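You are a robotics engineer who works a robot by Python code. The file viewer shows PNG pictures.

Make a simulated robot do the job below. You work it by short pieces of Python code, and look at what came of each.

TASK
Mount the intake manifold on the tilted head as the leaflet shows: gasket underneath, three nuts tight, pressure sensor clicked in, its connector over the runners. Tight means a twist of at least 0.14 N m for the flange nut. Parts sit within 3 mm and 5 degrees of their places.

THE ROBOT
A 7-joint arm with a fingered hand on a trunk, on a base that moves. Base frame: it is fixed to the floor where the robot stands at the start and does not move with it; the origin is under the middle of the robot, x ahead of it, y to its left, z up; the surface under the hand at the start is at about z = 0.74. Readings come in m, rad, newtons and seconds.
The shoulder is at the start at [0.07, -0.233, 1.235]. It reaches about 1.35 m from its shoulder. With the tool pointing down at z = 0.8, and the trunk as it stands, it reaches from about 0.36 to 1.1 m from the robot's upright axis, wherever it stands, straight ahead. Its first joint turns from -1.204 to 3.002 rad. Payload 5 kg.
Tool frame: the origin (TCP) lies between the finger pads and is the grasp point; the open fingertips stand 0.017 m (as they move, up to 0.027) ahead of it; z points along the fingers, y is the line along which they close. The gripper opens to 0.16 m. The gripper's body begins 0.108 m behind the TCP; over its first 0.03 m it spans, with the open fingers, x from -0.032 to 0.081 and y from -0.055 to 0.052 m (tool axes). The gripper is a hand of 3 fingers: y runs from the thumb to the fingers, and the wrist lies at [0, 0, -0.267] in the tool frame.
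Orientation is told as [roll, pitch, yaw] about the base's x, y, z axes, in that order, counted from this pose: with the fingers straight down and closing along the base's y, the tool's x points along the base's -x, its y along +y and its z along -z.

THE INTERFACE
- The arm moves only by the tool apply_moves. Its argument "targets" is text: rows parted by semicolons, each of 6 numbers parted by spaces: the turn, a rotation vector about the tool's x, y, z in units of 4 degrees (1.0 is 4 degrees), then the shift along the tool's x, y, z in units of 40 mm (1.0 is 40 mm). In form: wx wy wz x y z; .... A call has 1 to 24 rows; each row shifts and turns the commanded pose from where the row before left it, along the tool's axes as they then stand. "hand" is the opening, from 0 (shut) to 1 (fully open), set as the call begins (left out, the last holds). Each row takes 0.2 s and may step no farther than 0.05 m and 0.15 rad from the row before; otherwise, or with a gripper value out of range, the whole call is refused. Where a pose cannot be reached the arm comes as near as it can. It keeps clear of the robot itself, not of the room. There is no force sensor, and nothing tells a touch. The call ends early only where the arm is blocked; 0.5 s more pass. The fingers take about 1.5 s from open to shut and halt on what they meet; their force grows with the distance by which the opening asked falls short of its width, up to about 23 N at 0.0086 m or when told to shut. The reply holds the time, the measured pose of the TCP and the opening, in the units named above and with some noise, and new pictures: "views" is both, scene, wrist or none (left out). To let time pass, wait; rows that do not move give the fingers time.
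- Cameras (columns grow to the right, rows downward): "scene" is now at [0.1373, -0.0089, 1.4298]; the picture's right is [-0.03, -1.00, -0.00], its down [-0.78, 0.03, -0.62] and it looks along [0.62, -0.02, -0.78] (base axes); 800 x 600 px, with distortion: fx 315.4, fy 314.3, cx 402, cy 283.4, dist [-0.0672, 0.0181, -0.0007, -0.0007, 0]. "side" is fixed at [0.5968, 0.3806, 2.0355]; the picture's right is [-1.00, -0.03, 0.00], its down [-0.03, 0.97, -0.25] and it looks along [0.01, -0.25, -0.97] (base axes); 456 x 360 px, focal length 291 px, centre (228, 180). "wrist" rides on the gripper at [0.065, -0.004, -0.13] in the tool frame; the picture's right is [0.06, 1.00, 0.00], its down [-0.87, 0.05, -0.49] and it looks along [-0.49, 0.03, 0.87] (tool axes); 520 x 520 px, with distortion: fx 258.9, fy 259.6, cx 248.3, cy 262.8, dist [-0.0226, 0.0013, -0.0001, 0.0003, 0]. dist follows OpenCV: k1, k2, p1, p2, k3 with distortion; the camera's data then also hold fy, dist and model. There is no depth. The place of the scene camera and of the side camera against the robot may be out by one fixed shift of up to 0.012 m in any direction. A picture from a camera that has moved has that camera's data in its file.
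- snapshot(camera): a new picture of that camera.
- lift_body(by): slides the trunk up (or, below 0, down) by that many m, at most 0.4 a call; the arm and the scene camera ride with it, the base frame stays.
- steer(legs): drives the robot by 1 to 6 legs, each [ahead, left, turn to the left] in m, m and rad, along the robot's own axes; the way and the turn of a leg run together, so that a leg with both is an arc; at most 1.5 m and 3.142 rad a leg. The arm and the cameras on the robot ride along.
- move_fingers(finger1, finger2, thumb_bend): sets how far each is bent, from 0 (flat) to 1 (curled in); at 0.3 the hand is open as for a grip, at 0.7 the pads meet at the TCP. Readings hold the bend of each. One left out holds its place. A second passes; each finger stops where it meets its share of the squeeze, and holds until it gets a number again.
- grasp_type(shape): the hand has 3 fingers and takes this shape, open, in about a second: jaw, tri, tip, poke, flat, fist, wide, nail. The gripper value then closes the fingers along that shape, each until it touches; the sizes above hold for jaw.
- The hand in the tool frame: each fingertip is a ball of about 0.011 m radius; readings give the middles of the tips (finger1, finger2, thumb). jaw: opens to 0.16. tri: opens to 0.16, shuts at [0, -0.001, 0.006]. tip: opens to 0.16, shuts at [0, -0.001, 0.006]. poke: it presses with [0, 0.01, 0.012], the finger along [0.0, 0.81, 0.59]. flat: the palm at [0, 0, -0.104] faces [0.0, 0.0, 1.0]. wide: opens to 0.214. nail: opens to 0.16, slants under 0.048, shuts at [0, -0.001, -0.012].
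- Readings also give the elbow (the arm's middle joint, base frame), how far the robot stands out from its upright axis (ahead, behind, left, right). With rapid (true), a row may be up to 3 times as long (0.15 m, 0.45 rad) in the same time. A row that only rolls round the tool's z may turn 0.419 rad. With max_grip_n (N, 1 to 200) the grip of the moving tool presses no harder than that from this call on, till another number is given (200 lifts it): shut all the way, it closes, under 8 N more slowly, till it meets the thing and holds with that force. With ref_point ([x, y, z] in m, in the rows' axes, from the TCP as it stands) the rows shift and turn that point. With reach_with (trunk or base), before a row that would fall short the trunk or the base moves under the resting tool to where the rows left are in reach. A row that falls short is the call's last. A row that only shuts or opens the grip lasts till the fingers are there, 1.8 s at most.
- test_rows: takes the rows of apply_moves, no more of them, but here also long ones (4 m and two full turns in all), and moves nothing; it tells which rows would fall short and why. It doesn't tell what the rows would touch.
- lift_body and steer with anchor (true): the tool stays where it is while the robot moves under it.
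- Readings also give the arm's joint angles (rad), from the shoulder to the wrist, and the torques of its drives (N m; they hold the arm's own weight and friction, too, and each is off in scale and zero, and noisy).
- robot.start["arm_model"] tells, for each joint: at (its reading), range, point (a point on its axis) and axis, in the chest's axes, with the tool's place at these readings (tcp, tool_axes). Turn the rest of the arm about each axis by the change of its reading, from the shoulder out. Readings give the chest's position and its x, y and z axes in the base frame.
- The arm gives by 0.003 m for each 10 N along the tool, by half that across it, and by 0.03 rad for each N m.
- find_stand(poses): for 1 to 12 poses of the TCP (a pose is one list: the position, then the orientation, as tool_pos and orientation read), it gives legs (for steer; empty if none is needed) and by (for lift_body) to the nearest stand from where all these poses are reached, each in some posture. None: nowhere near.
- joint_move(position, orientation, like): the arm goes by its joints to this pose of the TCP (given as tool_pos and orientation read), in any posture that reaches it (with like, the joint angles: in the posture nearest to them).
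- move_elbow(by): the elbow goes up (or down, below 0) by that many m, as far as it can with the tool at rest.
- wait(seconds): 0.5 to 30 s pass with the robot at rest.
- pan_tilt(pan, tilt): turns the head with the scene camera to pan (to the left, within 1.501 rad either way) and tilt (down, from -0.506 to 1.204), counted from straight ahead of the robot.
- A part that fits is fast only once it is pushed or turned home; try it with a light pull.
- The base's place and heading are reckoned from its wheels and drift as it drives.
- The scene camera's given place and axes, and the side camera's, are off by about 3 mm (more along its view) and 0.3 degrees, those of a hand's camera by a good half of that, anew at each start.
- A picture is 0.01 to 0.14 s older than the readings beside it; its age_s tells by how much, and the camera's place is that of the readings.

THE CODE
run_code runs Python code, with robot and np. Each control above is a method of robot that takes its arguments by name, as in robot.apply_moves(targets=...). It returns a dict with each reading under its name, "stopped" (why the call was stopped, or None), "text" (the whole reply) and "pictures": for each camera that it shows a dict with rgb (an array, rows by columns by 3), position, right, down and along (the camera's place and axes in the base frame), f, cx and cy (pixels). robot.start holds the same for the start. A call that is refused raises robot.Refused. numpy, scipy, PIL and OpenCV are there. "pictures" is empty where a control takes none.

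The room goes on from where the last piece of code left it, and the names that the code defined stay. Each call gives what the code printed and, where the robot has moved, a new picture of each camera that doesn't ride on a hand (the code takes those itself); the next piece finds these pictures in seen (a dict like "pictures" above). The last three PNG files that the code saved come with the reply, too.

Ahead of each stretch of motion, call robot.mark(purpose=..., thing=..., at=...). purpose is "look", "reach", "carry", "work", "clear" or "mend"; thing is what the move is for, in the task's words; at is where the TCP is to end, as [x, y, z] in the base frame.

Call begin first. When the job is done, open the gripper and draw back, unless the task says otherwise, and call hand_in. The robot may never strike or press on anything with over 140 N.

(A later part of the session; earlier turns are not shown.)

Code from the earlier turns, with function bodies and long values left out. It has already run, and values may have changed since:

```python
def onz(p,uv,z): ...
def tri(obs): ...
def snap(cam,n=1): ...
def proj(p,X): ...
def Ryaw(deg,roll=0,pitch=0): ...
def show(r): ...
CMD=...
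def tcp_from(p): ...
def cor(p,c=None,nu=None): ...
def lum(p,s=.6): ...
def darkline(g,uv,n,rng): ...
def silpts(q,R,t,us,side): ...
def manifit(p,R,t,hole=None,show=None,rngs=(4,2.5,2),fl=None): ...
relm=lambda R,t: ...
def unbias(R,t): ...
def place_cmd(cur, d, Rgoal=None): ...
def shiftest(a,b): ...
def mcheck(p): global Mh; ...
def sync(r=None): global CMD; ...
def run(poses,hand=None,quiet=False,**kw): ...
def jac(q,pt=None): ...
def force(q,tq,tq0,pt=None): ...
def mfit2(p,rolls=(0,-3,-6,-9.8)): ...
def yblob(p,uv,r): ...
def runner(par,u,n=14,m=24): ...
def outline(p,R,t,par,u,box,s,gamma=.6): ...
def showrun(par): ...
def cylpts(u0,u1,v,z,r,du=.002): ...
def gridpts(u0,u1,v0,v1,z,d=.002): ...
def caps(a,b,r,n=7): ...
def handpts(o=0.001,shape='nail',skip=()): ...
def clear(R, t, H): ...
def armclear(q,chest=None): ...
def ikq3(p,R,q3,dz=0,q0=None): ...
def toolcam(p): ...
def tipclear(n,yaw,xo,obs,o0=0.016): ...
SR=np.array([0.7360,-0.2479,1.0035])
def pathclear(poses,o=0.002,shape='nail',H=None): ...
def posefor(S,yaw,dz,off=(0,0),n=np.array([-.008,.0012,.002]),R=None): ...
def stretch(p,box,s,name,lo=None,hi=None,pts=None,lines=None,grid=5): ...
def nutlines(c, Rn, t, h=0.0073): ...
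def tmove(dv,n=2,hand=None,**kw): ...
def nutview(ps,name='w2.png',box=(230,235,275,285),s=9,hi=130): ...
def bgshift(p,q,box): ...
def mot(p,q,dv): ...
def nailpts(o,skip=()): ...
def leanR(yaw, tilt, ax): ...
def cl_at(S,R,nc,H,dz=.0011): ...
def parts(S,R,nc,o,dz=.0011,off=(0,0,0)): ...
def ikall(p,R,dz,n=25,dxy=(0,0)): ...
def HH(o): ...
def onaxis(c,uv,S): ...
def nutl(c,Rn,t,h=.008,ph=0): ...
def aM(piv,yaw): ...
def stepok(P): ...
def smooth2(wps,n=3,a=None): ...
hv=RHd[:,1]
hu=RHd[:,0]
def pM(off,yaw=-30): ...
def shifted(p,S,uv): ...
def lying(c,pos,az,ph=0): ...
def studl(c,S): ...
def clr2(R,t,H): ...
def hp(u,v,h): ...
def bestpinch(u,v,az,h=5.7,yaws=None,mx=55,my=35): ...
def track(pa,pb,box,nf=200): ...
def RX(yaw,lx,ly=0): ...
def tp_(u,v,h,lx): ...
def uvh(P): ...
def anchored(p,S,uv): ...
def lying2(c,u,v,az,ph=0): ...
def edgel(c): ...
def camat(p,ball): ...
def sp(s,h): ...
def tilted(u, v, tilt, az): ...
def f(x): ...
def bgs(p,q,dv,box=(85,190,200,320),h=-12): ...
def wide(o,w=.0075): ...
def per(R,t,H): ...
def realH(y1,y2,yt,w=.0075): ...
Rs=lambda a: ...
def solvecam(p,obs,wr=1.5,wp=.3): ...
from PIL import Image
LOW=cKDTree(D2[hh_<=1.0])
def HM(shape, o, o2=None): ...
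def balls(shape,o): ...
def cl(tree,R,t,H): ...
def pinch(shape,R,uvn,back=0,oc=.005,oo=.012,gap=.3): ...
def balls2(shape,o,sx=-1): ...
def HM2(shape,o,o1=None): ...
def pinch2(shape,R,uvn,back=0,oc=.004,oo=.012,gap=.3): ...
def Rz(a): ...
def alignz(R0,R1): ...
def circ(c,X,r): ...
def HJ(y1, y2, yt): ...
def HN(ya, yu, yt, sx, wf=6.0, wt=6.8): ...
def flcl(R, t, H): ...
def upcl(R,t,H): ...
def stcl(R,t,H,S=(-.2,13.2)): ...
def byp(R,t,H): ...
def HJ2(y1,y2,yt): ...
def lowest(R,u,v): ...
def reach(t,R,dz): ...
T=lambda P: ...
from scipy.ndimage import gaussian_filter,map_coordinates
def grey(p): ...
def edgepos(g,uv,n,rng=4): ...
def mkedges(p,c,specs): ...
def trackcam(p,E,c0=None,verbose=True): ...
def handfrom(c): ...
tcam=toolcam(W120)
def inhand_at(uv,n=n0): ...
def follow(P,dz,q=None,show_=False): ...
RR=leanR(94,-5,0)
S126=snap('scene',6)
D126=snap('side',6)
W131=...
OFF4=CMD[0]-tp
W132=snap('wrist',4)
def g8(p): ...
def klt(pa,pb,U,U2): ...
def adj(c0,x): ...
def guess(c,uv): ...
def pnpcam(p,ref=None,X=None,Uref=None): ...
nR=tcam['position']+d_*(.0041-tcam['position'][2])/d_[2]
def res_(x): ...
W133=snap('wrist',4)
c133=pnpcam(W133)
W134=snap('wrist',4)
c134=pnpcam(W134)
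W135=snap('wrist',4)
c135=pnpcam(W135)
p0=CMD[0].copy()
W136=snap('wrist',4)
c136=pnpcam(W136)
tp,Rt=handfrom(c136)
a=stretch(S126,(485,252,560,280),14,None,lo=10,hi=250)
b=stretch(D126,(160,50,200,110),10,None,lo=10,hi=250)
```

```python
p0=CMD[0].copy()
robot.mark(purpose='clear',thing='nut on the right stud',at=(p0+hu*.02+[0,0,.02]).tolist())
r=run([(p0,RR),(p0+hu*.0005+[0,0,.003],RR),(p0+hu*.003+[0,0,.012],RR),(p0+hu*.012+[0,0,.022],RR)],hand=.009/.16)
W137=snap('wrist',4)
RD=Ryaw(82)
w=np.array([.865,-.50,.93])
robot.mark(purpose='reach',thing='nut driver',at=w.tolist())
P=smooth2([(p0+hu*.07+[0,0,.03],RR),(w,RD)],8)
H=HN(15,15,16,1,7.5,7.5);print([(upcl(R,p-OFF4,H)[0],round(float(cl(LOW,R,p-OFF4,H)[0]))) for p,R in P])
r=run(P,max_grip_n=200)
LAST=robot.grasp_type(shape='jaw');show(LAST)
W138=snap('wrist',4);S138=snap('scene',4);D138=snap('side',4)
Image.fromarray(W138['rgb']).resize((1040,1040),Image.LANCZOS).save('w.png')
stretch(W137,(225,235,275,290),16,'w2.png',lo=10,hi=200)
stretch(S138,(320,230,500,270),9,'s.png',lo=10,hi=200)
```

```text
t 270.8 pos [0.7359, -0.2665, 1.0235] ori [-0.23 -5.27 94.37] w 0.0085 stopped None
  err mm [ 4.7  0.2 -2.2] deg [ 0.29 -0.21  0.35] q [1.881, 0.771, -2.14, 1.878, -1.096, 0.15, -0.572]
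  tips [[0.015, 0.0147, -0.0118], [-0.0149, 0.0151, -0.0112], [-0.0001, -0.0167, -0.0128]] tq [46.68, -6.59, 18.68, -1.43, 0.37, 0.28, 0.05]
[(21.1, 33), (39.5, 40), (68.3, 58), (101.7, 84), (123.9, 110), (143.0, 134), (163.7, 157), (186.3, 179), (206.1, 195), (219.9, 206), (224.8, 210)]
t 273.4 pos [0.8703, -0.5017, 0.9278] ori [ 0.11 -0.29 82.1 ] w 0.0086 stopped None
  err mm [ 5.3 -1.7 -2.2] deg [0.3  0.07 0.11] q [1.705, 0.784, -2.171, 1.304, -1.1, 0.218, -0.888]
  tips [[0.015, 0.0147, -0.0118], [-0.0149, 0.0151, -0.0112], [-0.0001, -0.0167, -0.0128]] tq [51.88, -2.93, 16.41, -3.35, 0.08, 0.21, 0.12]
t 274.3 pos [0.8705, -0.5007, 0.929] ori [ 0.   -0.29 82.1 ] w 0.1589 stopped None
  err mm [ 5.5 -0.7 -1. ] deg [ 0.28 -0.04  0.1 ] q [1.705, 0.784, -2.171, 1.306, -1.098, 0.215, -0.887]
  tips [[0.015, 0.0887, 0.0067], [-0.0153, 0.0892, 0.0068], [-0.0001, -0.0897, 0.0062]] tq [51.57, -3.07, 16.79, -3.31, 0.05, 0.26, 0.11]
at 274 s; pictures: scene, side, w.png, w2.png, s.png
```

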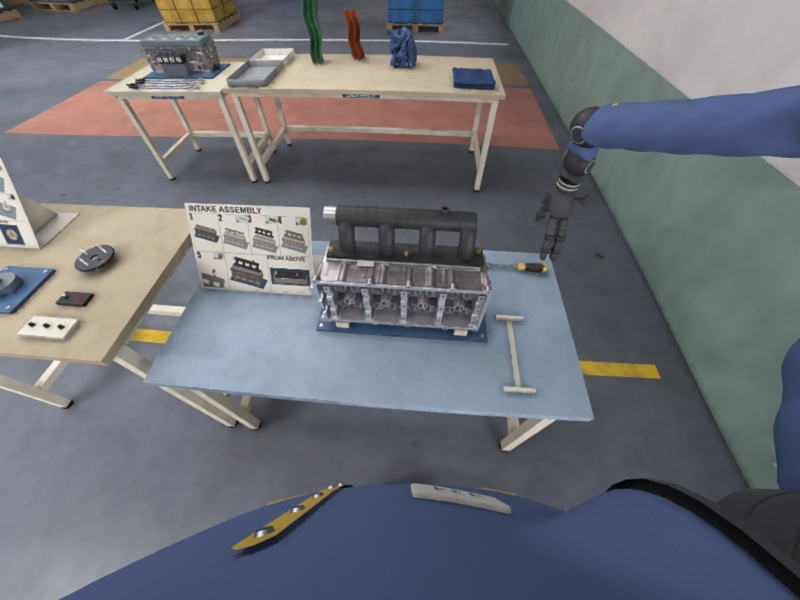

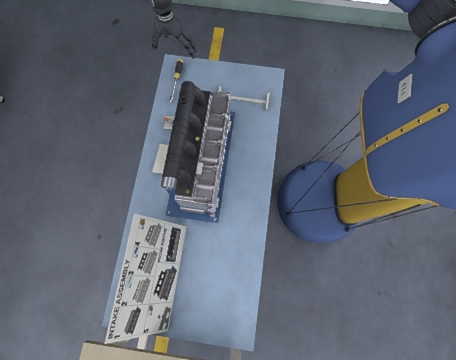

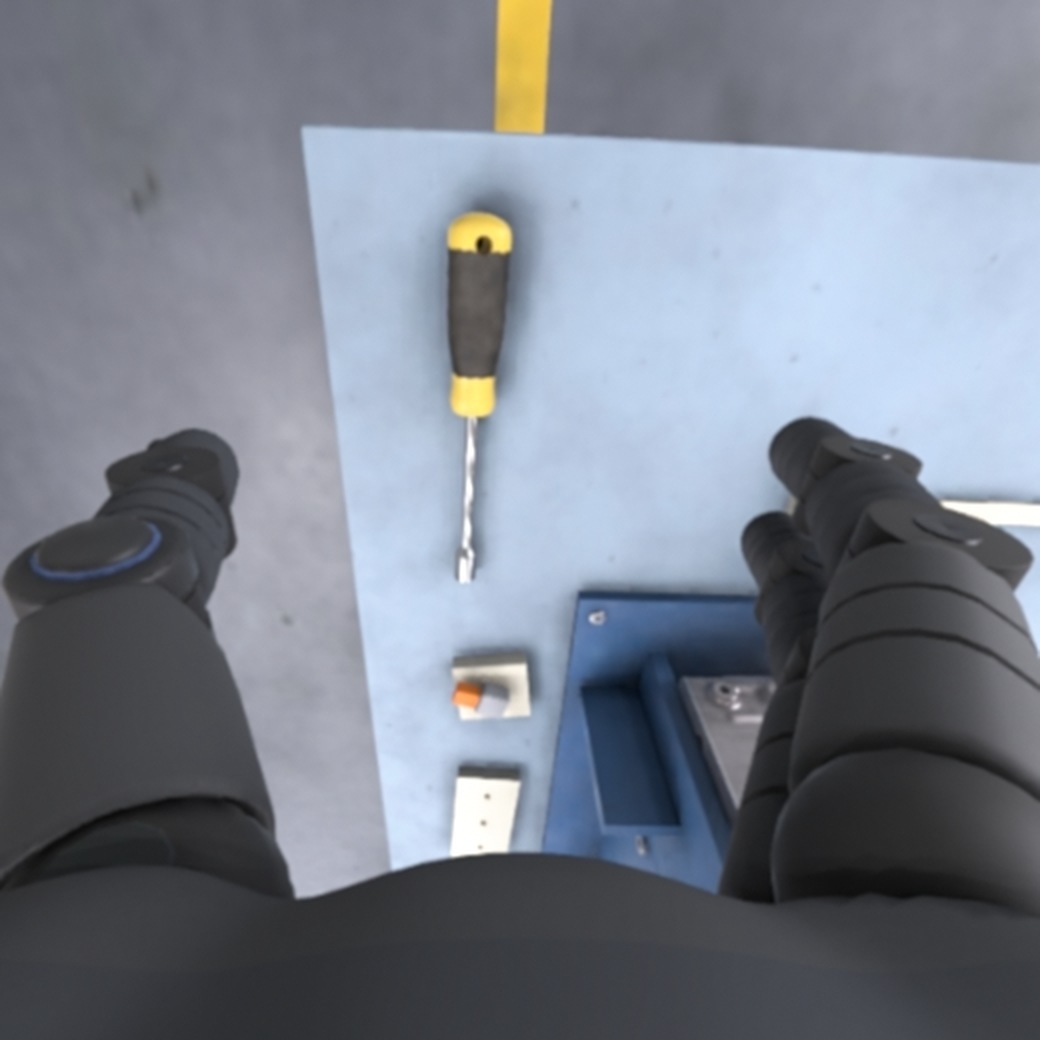

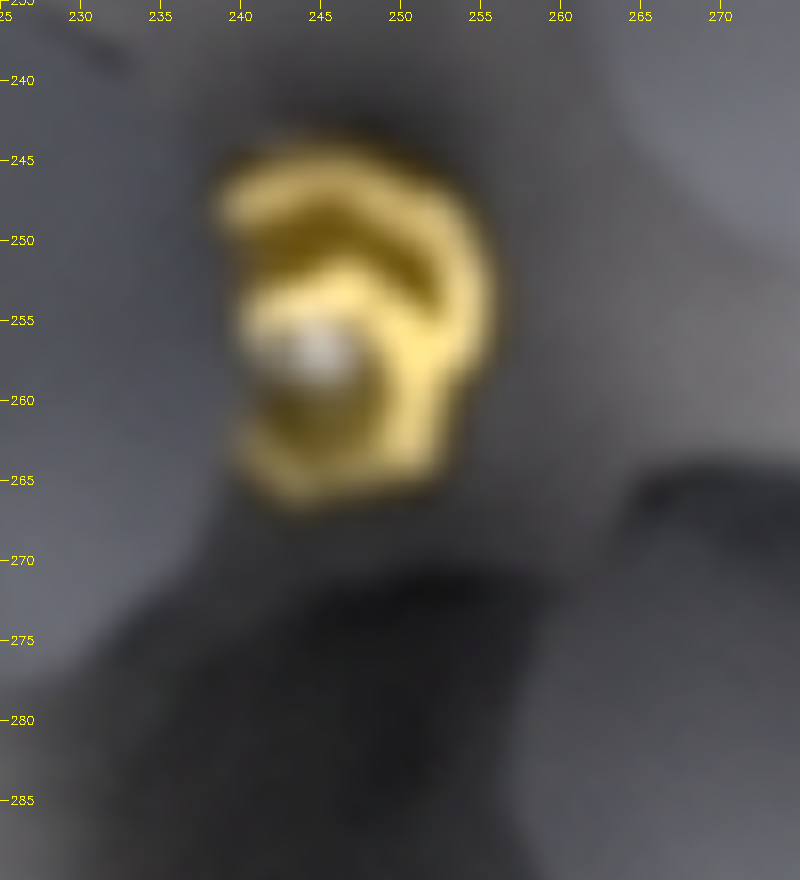

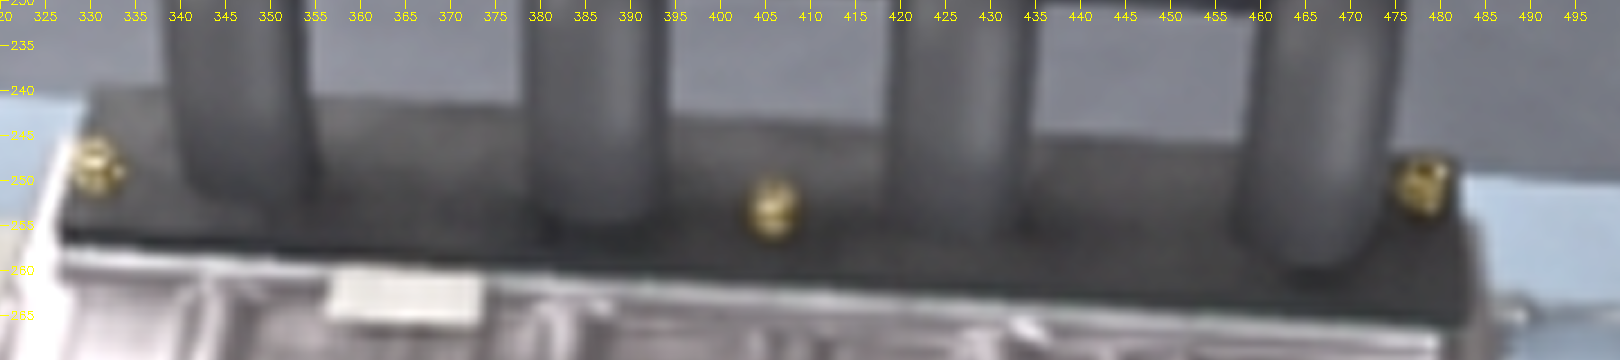

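```python
c=cor(W138)
Image.fromarray(np.hstack([stretch(W138,(212,98,268,215),8,None,lo=10,hi=255),stretch(W138,(205,185,261,302),8,None,lo=10,hi=255)])).save('w2.png')
stretch(W132,(110,15,145,60),20,'w.png',lo=10,hi=255)
g=grey(W138);rgb=W138['rgb'].astype(float)
sat=gaussian_filter(rgb[...,2],.6)
for row in range(112,208,6):
    pr=sat[row,205:275];gr=np.gradient(pr);l=gr[:33].argmin();rr=gr[33:].argmax()+33
    f=lambda i:i+(gr[i-1]-gr[i+1])/(2*(gr[i-1]-2*gr[i]+gr[i+1]))
    ul,ur=205+f(l)+0,205+f(rr)+0
    A=onz(c,np.array([ul,row]),.755);B=onz(c,np.array([ur,row]),.755);print(row,round(ul,1),round(ur,1),((A+B)/2).round(4),round(np.linalg.norm(A-B)*1e3,1))
for nm,uv,z in(('end',(240,105.7),.755),('sock',(232,290.5),.747),('corner',(151,63),.74),('edge',(400,75),.74),('back',(190,400),.74)): print(nm,onz(c,np.array(uv,float),z).round(4))
```

```text
112 225.5 256.4 [ 0.8735 -0.5712  0.755 ] 31.6
118 224.8 243.8 [ 0.8808 -0.5663  0.755 ] 19.6
124 238.4 245.2 [ 0.8735 -0.5602  0.755 ] 7.1
130 223.8 254.3 [ 0.8769 -0.5549  0.755 ] 32.2
136 223.3 254.0 [ 0.8779 -0.5492  0.755 ] 32.6
142 223.6 253.3 [ 0.8787 -0.5434  0.755 ] 31.9
148 223.3 253.2 [ 0.8794 -0.5375  0.755 ] 32.4
154 223.2 252.3 [ 0.8805 -0.5315  0.755 ] 31.9
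160 223.4 252.3 [ 0.8811 -0.5253  0.755 ] 32.0
166 223.5 251.4 [ 0.8821 -0.519   0.755 ] 31.2
172 224.0 250.4 [ 0.883  -0.5126  0.755 ] 29.9
178 224.8 249.1 [ 0.884  -0.5061  0.755 ] 27.8
184 225.7 247.9 [ 0.8848 -0.4994  0.755 ] 25.6
190 224.9 250.1 [ 0.8847 -0.4925  0.755 ] 29.5
196 224.3 249.1 [ 0.8863 -0.4856  0.755 ] 29.3
202 224.2 246.2 [ 0.8888 -0.4785  0.755 ] 26.3
end [ 0.8739 -0.5768  0.755 ]
sock [ 0.9076 -0.3446  0.747 ]
corner [ 0.9597 -0.6215  0.74  ]
edge [ 0.7096 -0.5927  0.74  ]
back [ 1.0247 -0.0721  0.74  ]
at 274 s; pictures: w2.png, w.png
```

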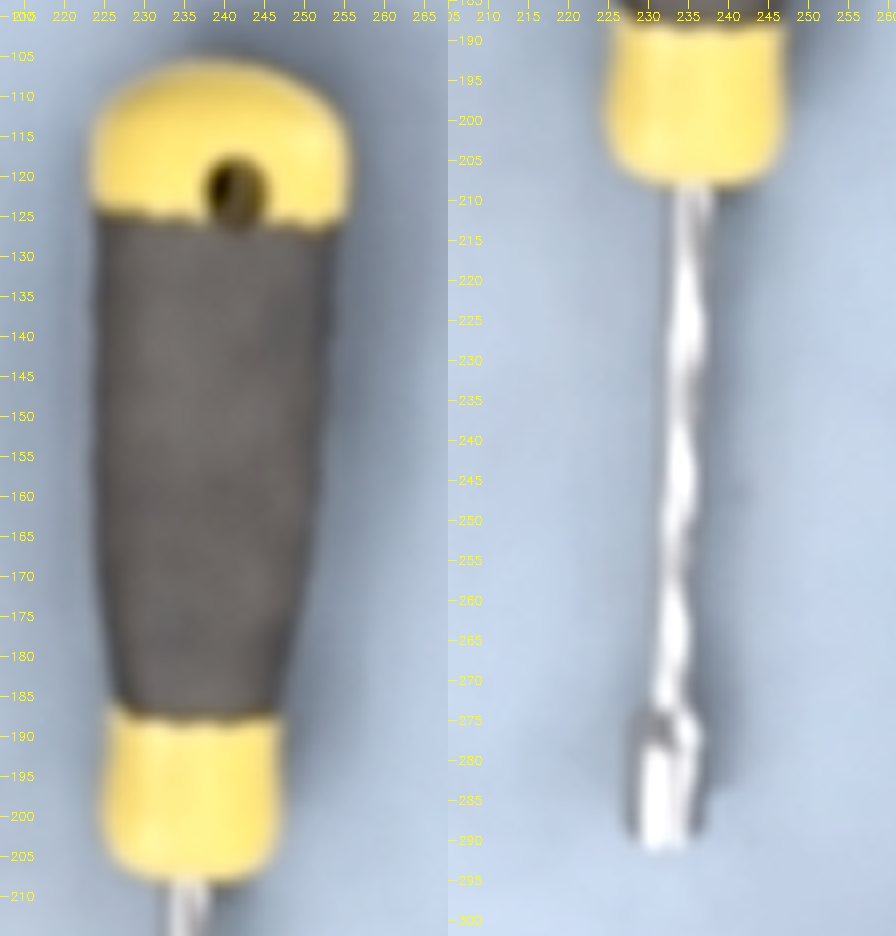

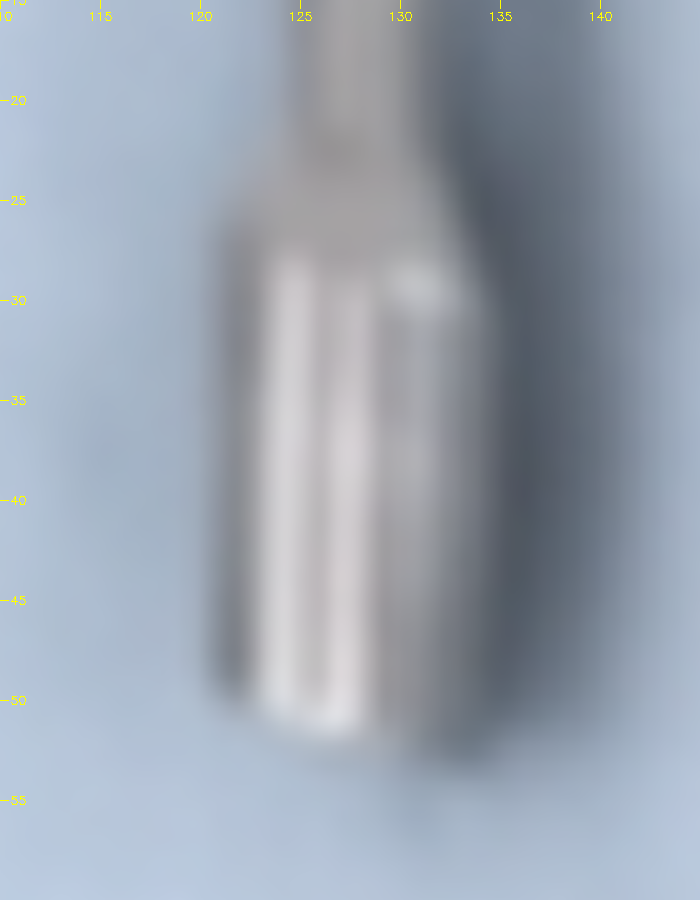

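```python
print(tri([(cor(W138),np.array([232,289.5])),(cor(W132),np.array([127.7,51.])),(cor(W131),np.array([121.7,76.3]))]))
DRV_END=np.array([.8745,-.5768,.756]);DRV_TIP=np.array([.907,-.348,.748])
dirD=DRV_TIP-DRV_END;dirD[2]=0;dirD/=np.linalg.norm(dirD)
G=DRV_END+dirD*.030
OFF5=np.array([-.0053,.0013,.0017])
goal=G+[0,0,.0052]+OFF5
P=smooth2([(goal+[0,0,.07],RD),(goal,RD)],8,a=.4)
robot.mark(purpose='reach',thing='nut driver',at=goal.tolist())
r=run(P,hand=.052/.16)
W139=snap('wrist',3)
Image.fromarray(W139['rgb']).resize((1040,1040),Image.LANCZOS).save('w.png')
c=cor(W139);print(tcp_from(W139)[0],proj(c,DRV_END),proj(c,DRV_TIP),proj(c,G))
```

```text
(array([ 0.9073, -0.3487,  0.7509]), array([-0.2,  0.3,  1.2,  1.4, -1. , -1.7]))
t 276.4 pos [0.8791, -0.5451, 0.7615] ori [ 0.   -0.17 82.22] w 0.0549 stopped None
  err mm [ 5.7  0.7 -1.4] deg [ 0.17 -0.02  0.22] q [1.452, 0.709, -2.154, 1.026, -0.941, 0.239, -1.009]
  tips [[0.0151, 0.0343, 0.0062], [-0.0149, 0.0335, 0.0066], [0.0008, -0.0411, 0.0042]] tq [53.74, 4.12, 13.06, -3.58, 0.18, 0.16, 0.15]
[ 0.8797 -0.5477  0.7624] [254.3685 192.2301] [237.0525 421.6522] [250.5407 243.7027]
at 276 s; pictures: scene, side, w.png
```

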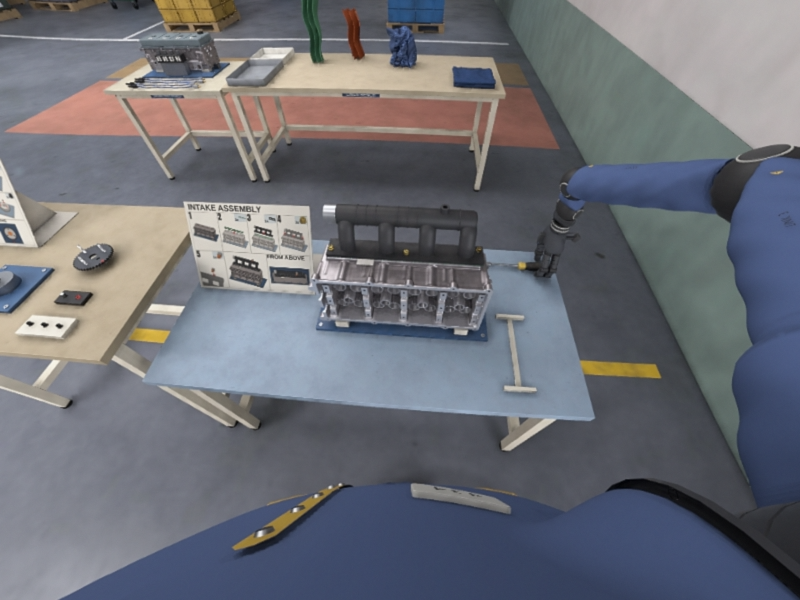

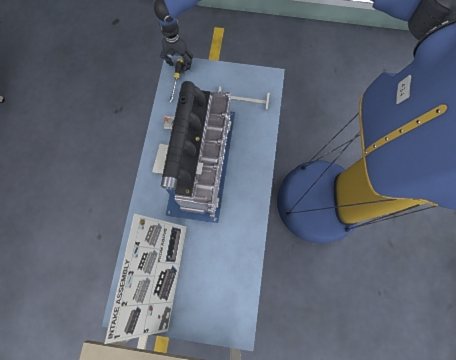

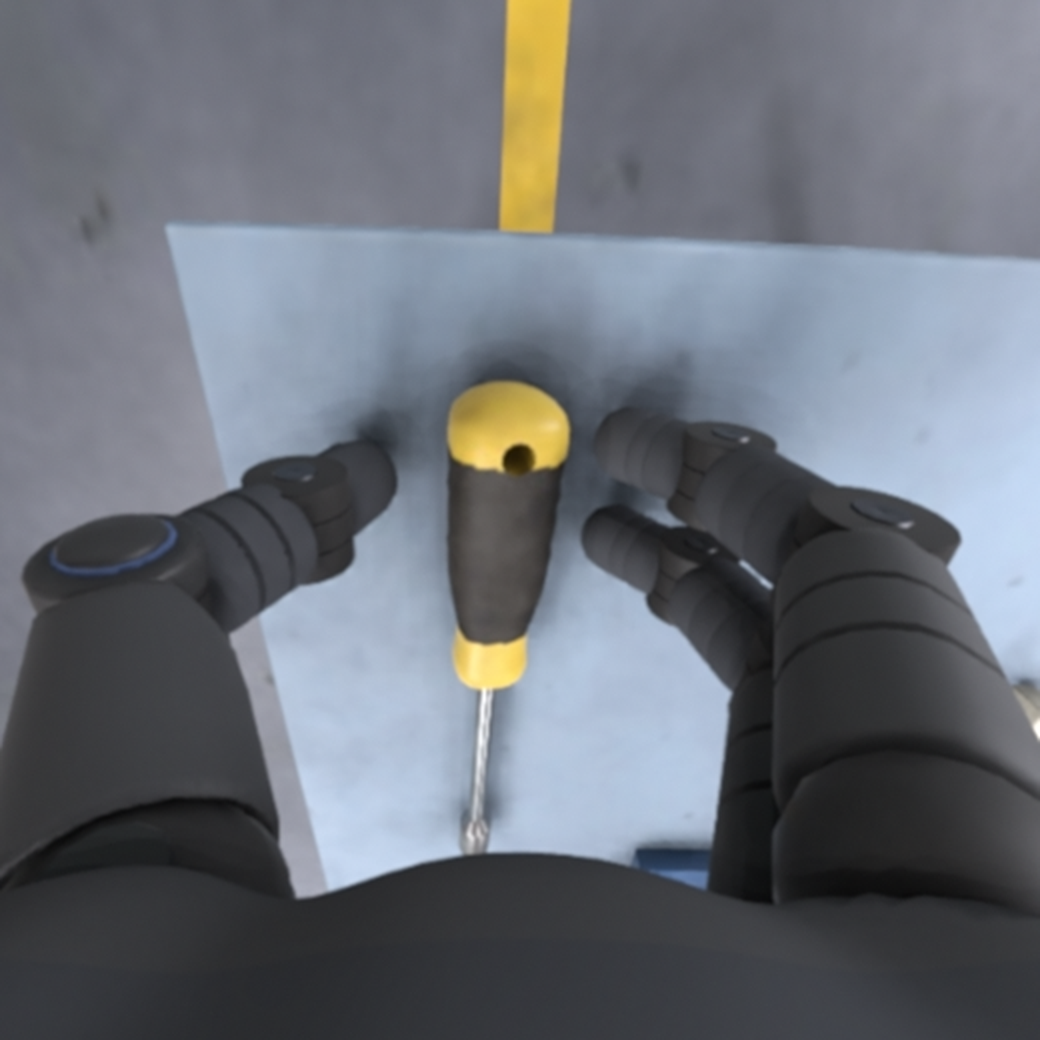

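```python
Xh,e=tri([(cor(W138),np.array([241.5,122.])),(cor(W139),np.array([259.3,229.7]))]);print(Xh,e)
tp,Rt=tcp_from(W139);zt=(Rt.T@(Xh-tp))[2]+.0152;print('handle axis at tool z',zt)
if abs(zt-.0055)<.003:
    r=run([(CMD[0].copy(),RD)],hand=0,max_grip_n=3)
    W140=snap('wrist',2)
    PICK=CMD[0].copy()
    Lg=np.linalg.norm(DRV_TIP-G);th0=np.arcsin((G-DRV_TIP)[2]/Lg);print(Lg,np.degrees(th0))
    def arc(th): return PICK+Lg*((np.cos(th0)-np.cos(th))*dirD+np.array([0,0,np.sin(th)-np.sin(th0)]))
    robot.mark(purpose='carry',thing='nut driver',at=arc(np.radians(45)).tolist())
    r=run([(arc(np.radians(a)),RD) for a in(4,7.5,12,17,22.5,28,33.5,38.5,42.5,45)])
    W141=snap('wrist',2);S141=snap('scene',2)
    Image.fromarray(np.hstack([W140['rgb'],W141['rgb']])).resize((1800,900),Image.LANCZOS).save('w.png')
    stretch(S141,(470,170,610,290),7,'s.png',lo=0,hi=255)
```

```text
[ 0.8733 -0.5624  0.7726] [-0.1  0.   0.  -0. ]
handle axis at tool z 0.004903051074562594
t 277.9 pos [0.8796, -0.5449, 0.7613] ori [-0.06 -0.17 82.22] w 0.026 stopped None
  err mm [ 6.2  0.9 -1.6] deg [ 0.16 -0.08  0.22] q [1.452, 0.709, -2.154, 1.026, -0.939, 0.237, -1.009]
  tips [[0.0153, 0.0212, 0.0075], [-0.0147, 0.0243, 0.0068], [0.0001, -0.0268, 0.0047]] tq [52.77, 4.46, 13.25, -2.82, 0.07, 0.22, 0.03]
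0.20125577586390572 2.278131052056134
t 280.5 pos [0.8873, -0.4876, 0.8961] ori [-0.23 -0.17 82.05] w 0.0259 stopped None
  err mm [ 5.6 -0.  -1.1] deg [ 0.14 -0.25  0.05] q [1.632, 0.747, -2.114, 1.234, -1.103, 0.197, -0.909]
  tips [[0.0149, 0.0201, 0.0065], [-0.0155, 0.0225, 0.0063], [-0.0006, -0.0255, 0.0046]] tq [53.33, -1.29, 16.53, -2.79, 0.1, 0.26, 0.08]
at 280 s; pictures: scene, side, w.png, s.png
```

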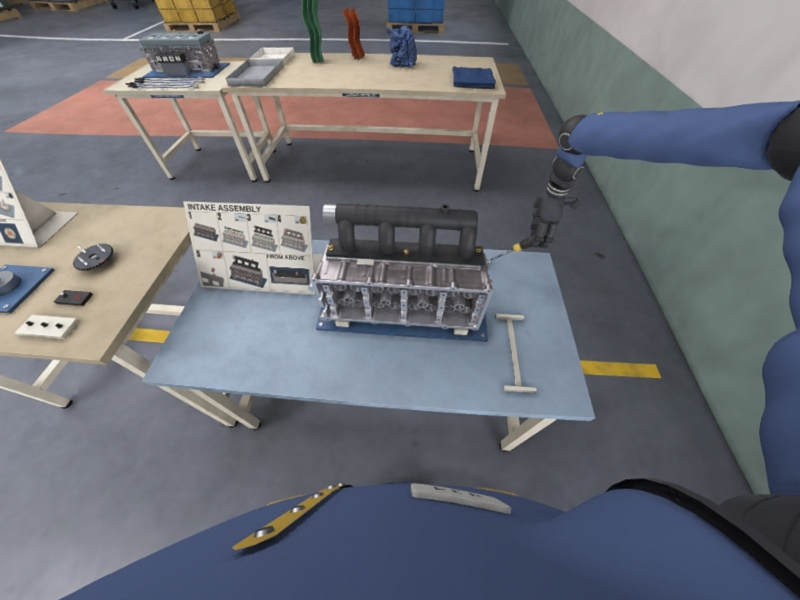

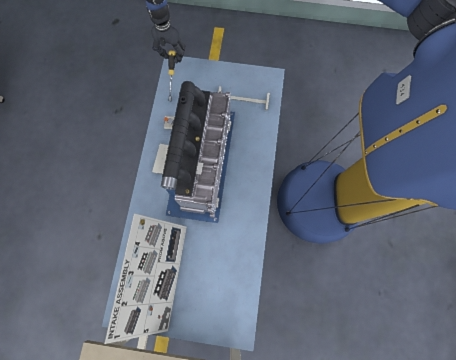

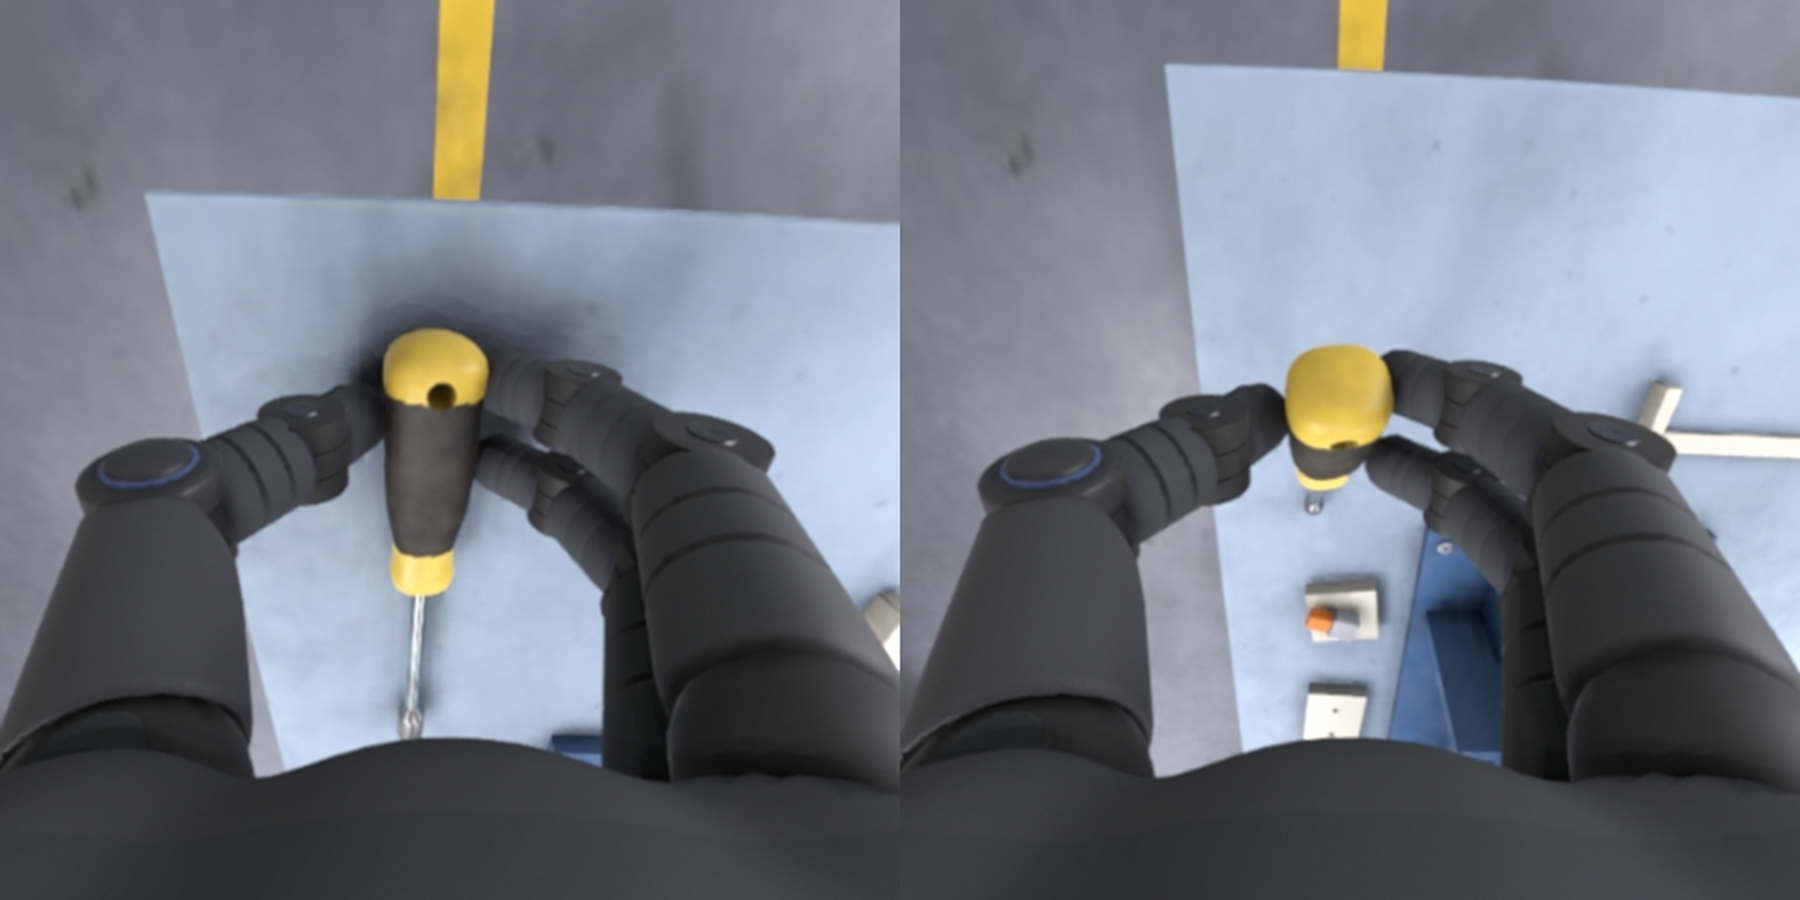

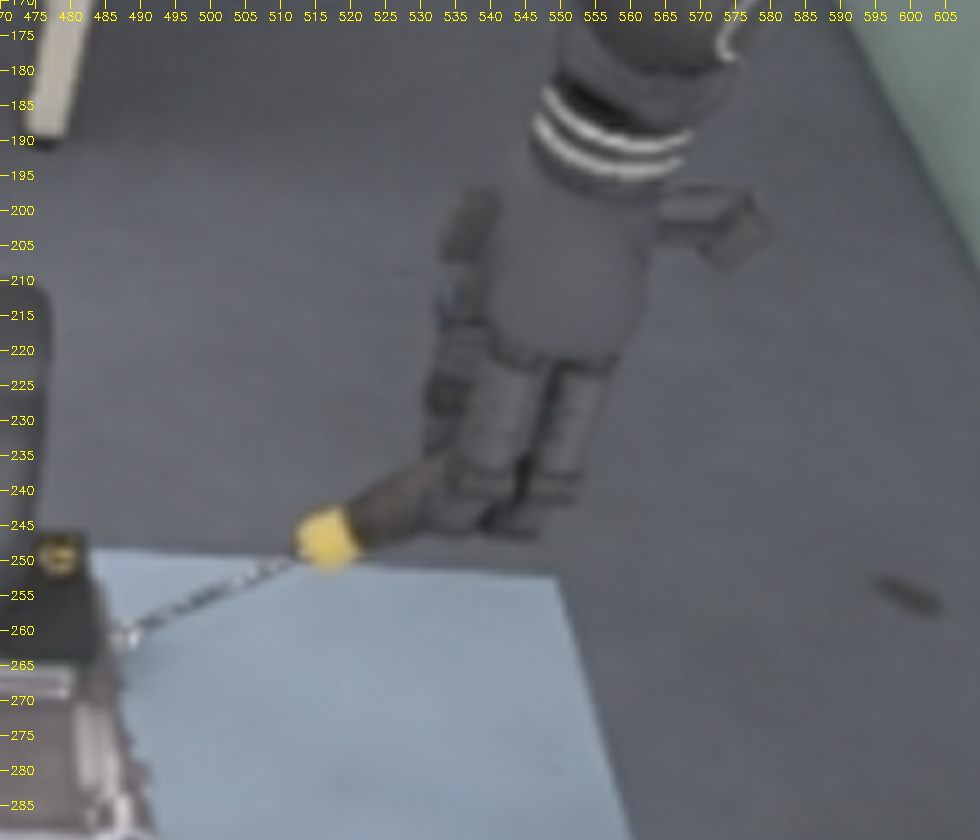

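```python
print(proj(cor(W141),DRV_TIP))
r=run([(arc(np.radians(a)),RD) for a in(47.5,52,57,62,66,68)])
W142=snap('wrist',2);S142=snap('scene',2);print(proj(cor(W142),DRV_TIP),proj(cor(S142),DRV_TIP))
stretch(W142,(150,150,350,330),5,'w.png',lo=0,hi=255,grid=10)
stretch(S142,(460,160,600,280),7,'s.png',lo=0,hi=255)
```

```text
[242.3133 293.3585]
t 282.1 pos [0.8967, -0.4207, 0.9409] ori [-0.23 -0.06 82.05] w 0.0246 stopped None
  err mm [ 5.6  0.6 -0.6] deg [ 0.02 -0.23  0.05] q [1.672, 0.7, -2.079, 1.293, -1.159, 0.187, -0.819]
  tips [[0.0149, 0.0201, 0.0065], [-0.0144, 0.0197, 0.0061], [0.0003, -0.0249, 0.005]] tq [54.43, -1.48, 16.71, -2.38, 0.22, 0.22, 0.01]
[245.2687 234.4539] [483.4546 264.23  ]
at 282 s; pictures: scene, side, w.png, s.png
```

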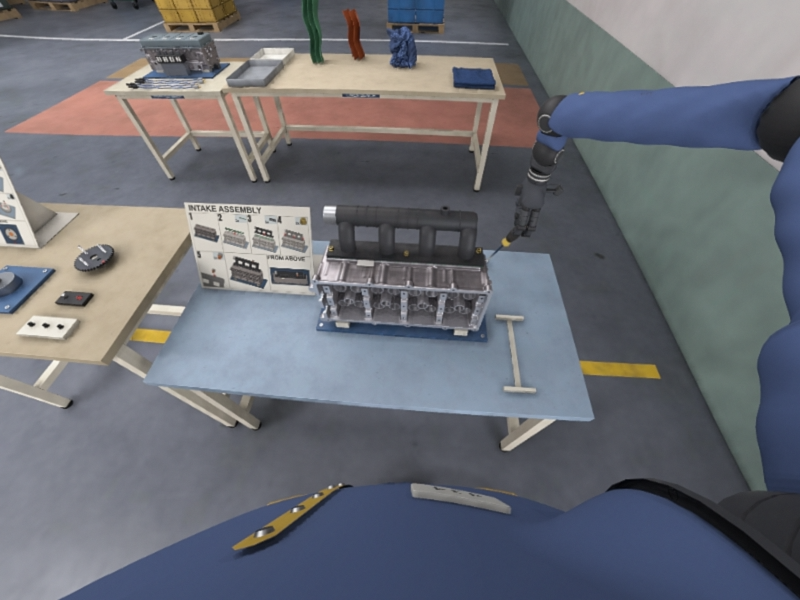

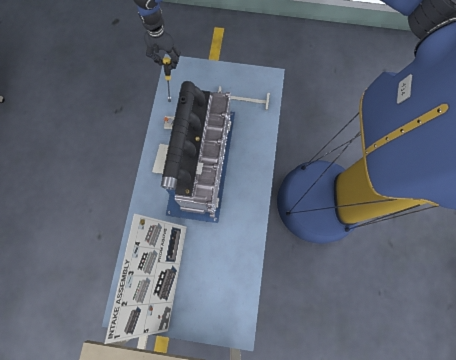

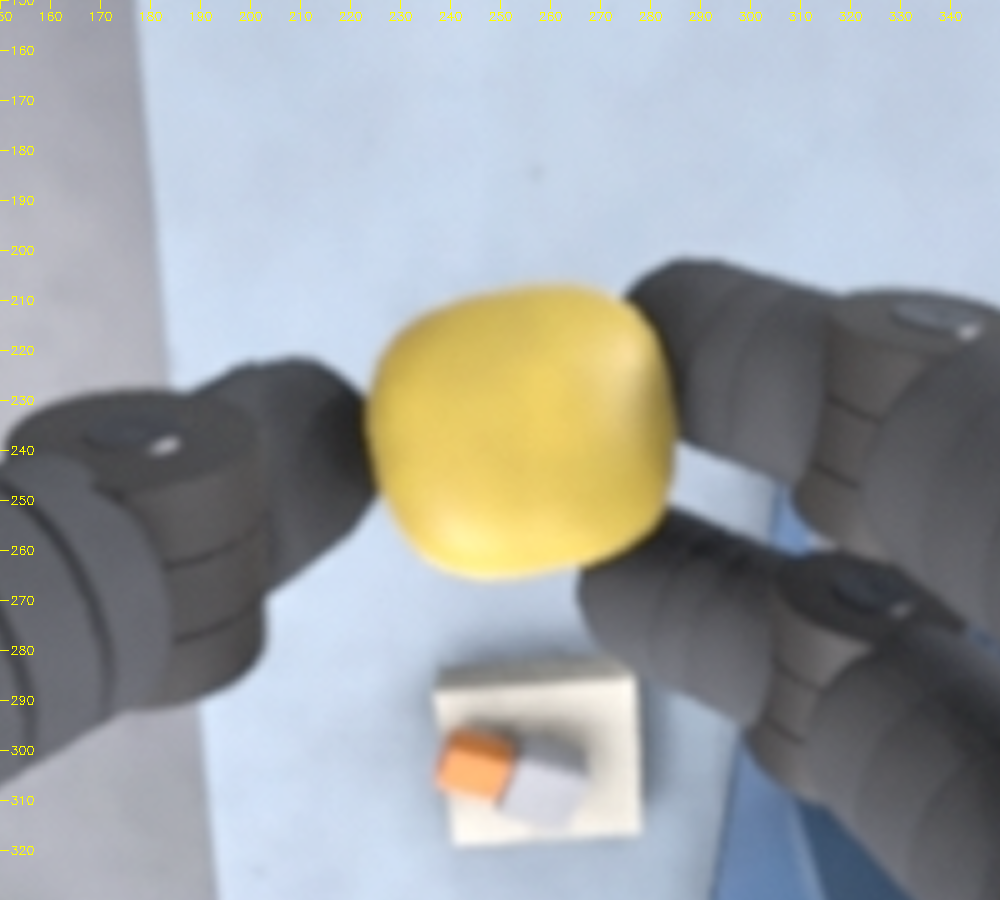

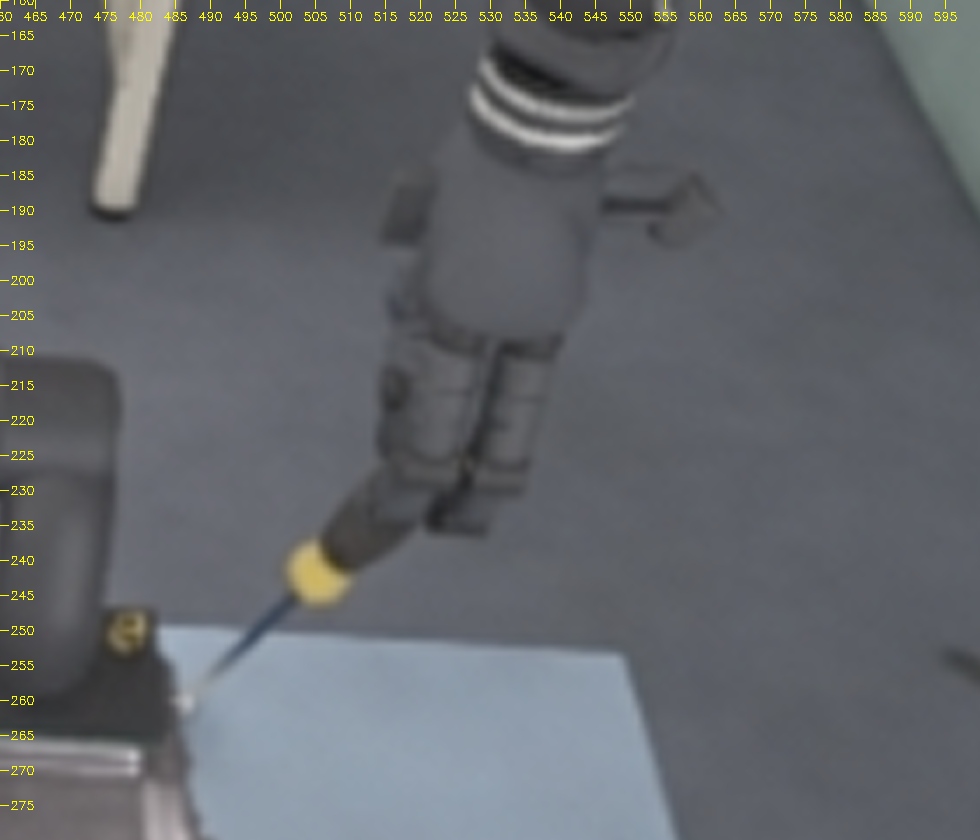

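```python
r=run([(arc(np.radians(a))-[0,0,dz*1e-3],RD) for a,dz in((70,4),(74.5,6.5),(79.5,7.5),(84.5,8.3),(88,8.5),(90,8.5))])
W143=snap('wrist',4);S143=snap('scene',4);D143=snap('side',4);print(proj(cor(W143),DRV_TIP-[0,0,.008]),proj(tcam,np.array([0,.0024,.206])))
stretch(W143,(170,140,330,300),6,'w.png',lo=0,hi=255,grid=10)
stretch(S143,(450,150,590,270),7,'s.png',lo=0,hi=255)
```

```text
t 283.7 pos [0.9063, -0.3467, 0.9508] ori [ 0.11  0.11 82.16] w 0.0259 stopped None
  err mm [4.6 0.  3.1] deg [-0.1   0.13  0.16] q [1.663, 0.616, -2.039, 1.295, -1.192, 0.176, -0.738]
  tips [[0.0145, 0.0211, 0.0053], [-0.0144, 0.0197, 0.0061], [0.0003, -0.0249, 0.005]] tq [48.02, -2.32, 14.08, -1.51, 0.91, 0.43, 0.08]
[249.7193 173.9614] [250.6023 175.1793]
at 284 s; pictures: scene, side, w.png, s.png
```

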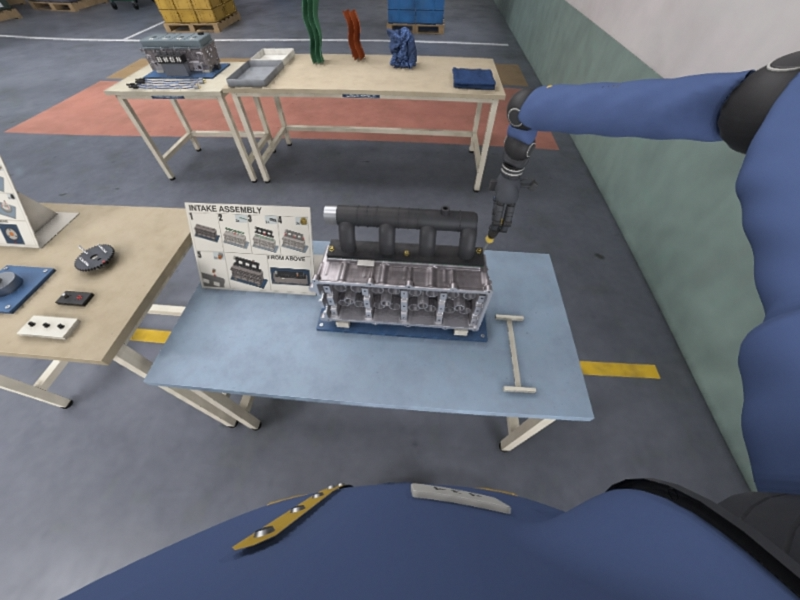

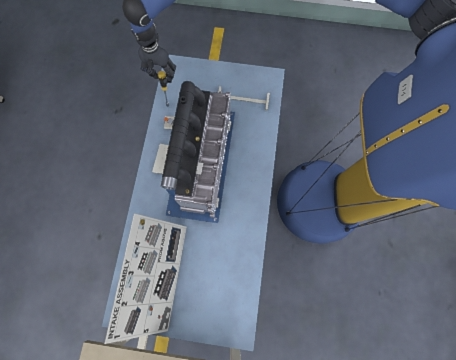

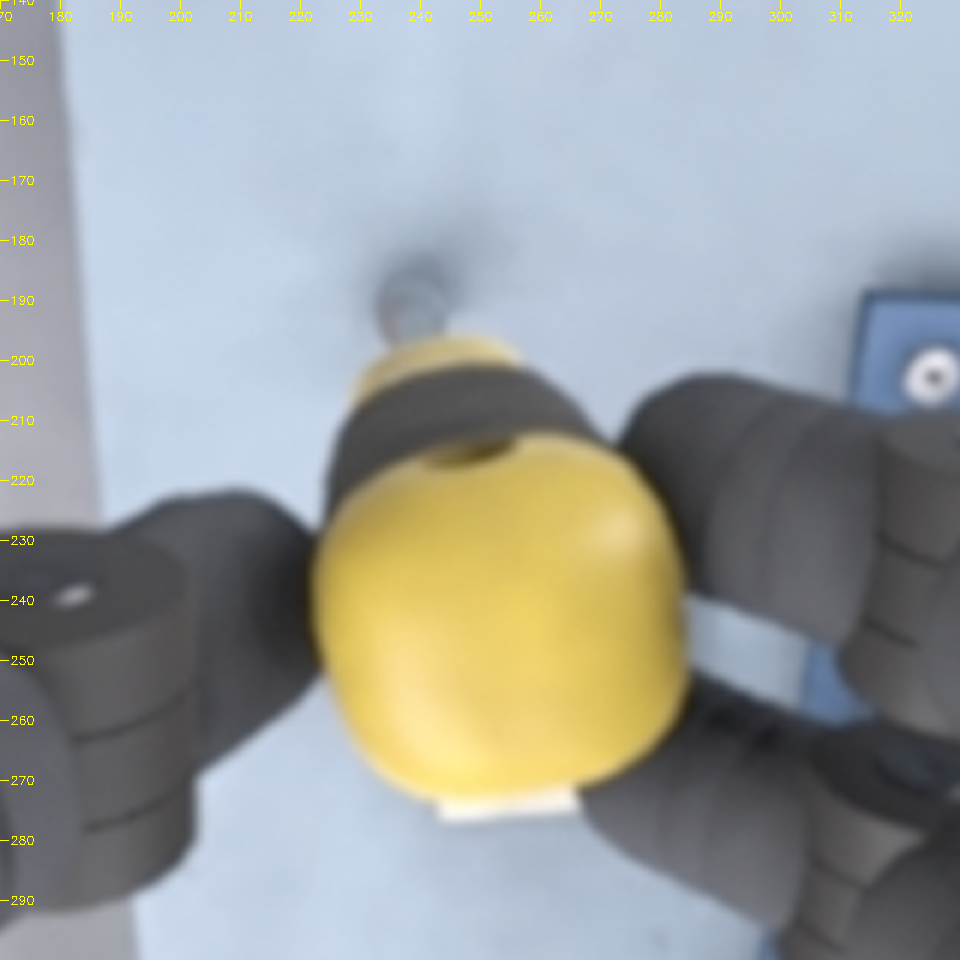

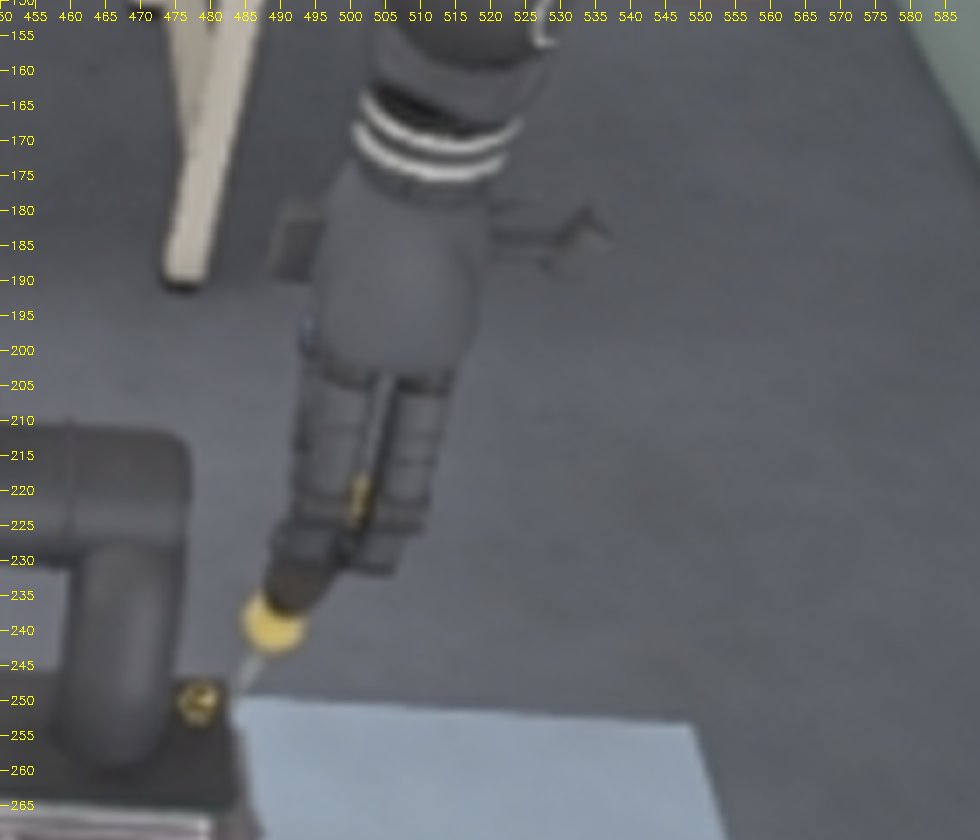

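```python
stretch(W143,(222,172,258,208),22,'w2.png',lo=60,hi=230)
c=cor(W143);tp,Rt=tcp_from(W143)
T0=onz(c,np.array([239.8,188.0]),.740);tt=Rt.T@(T0-tp);print(T0,tt*1e3)
dv=RD@np.array([tt[0],tt[1]-.002,0])+[0,0,.003]
p0=CMD[0].copy()
r=run([(p0+dv*np.array([a,a,b]),RD) for a,b in((.2,.5),(.55,.9),(.85,1),(1,1))])
W144=snap('wrist',4)
stretch(W144,(215,150,295,230),10,'w.png',lo=0,hi=255)
```

```text
[ 0.9212 -0.3315  0.74  ] [-17.6374 -10.5053 209.6867]
t 285.0 pos [0.9207, -0.3296, 0.9506] ori [ 0.   -0.11 82.22] w 0.0258 stopped None
  err mm [ 4.2  1.4 -0.1] deg [ 0.11 -0.02  0.22] q [1.663, 0.579, -2.047, 1.26, -1.182, 0.197, -0.733]
  tips [[0.0155, 0.0219, 0.0055], [-0.0144, 0.0197, 0.0061], [0.0005, -0.0261, 0.005]] tq [53.82, -0.24, 15.79, -2.2, 0.25, 0.15, 0.16]
at 285 s; pictures: scene, side, w2.png, w.png
```

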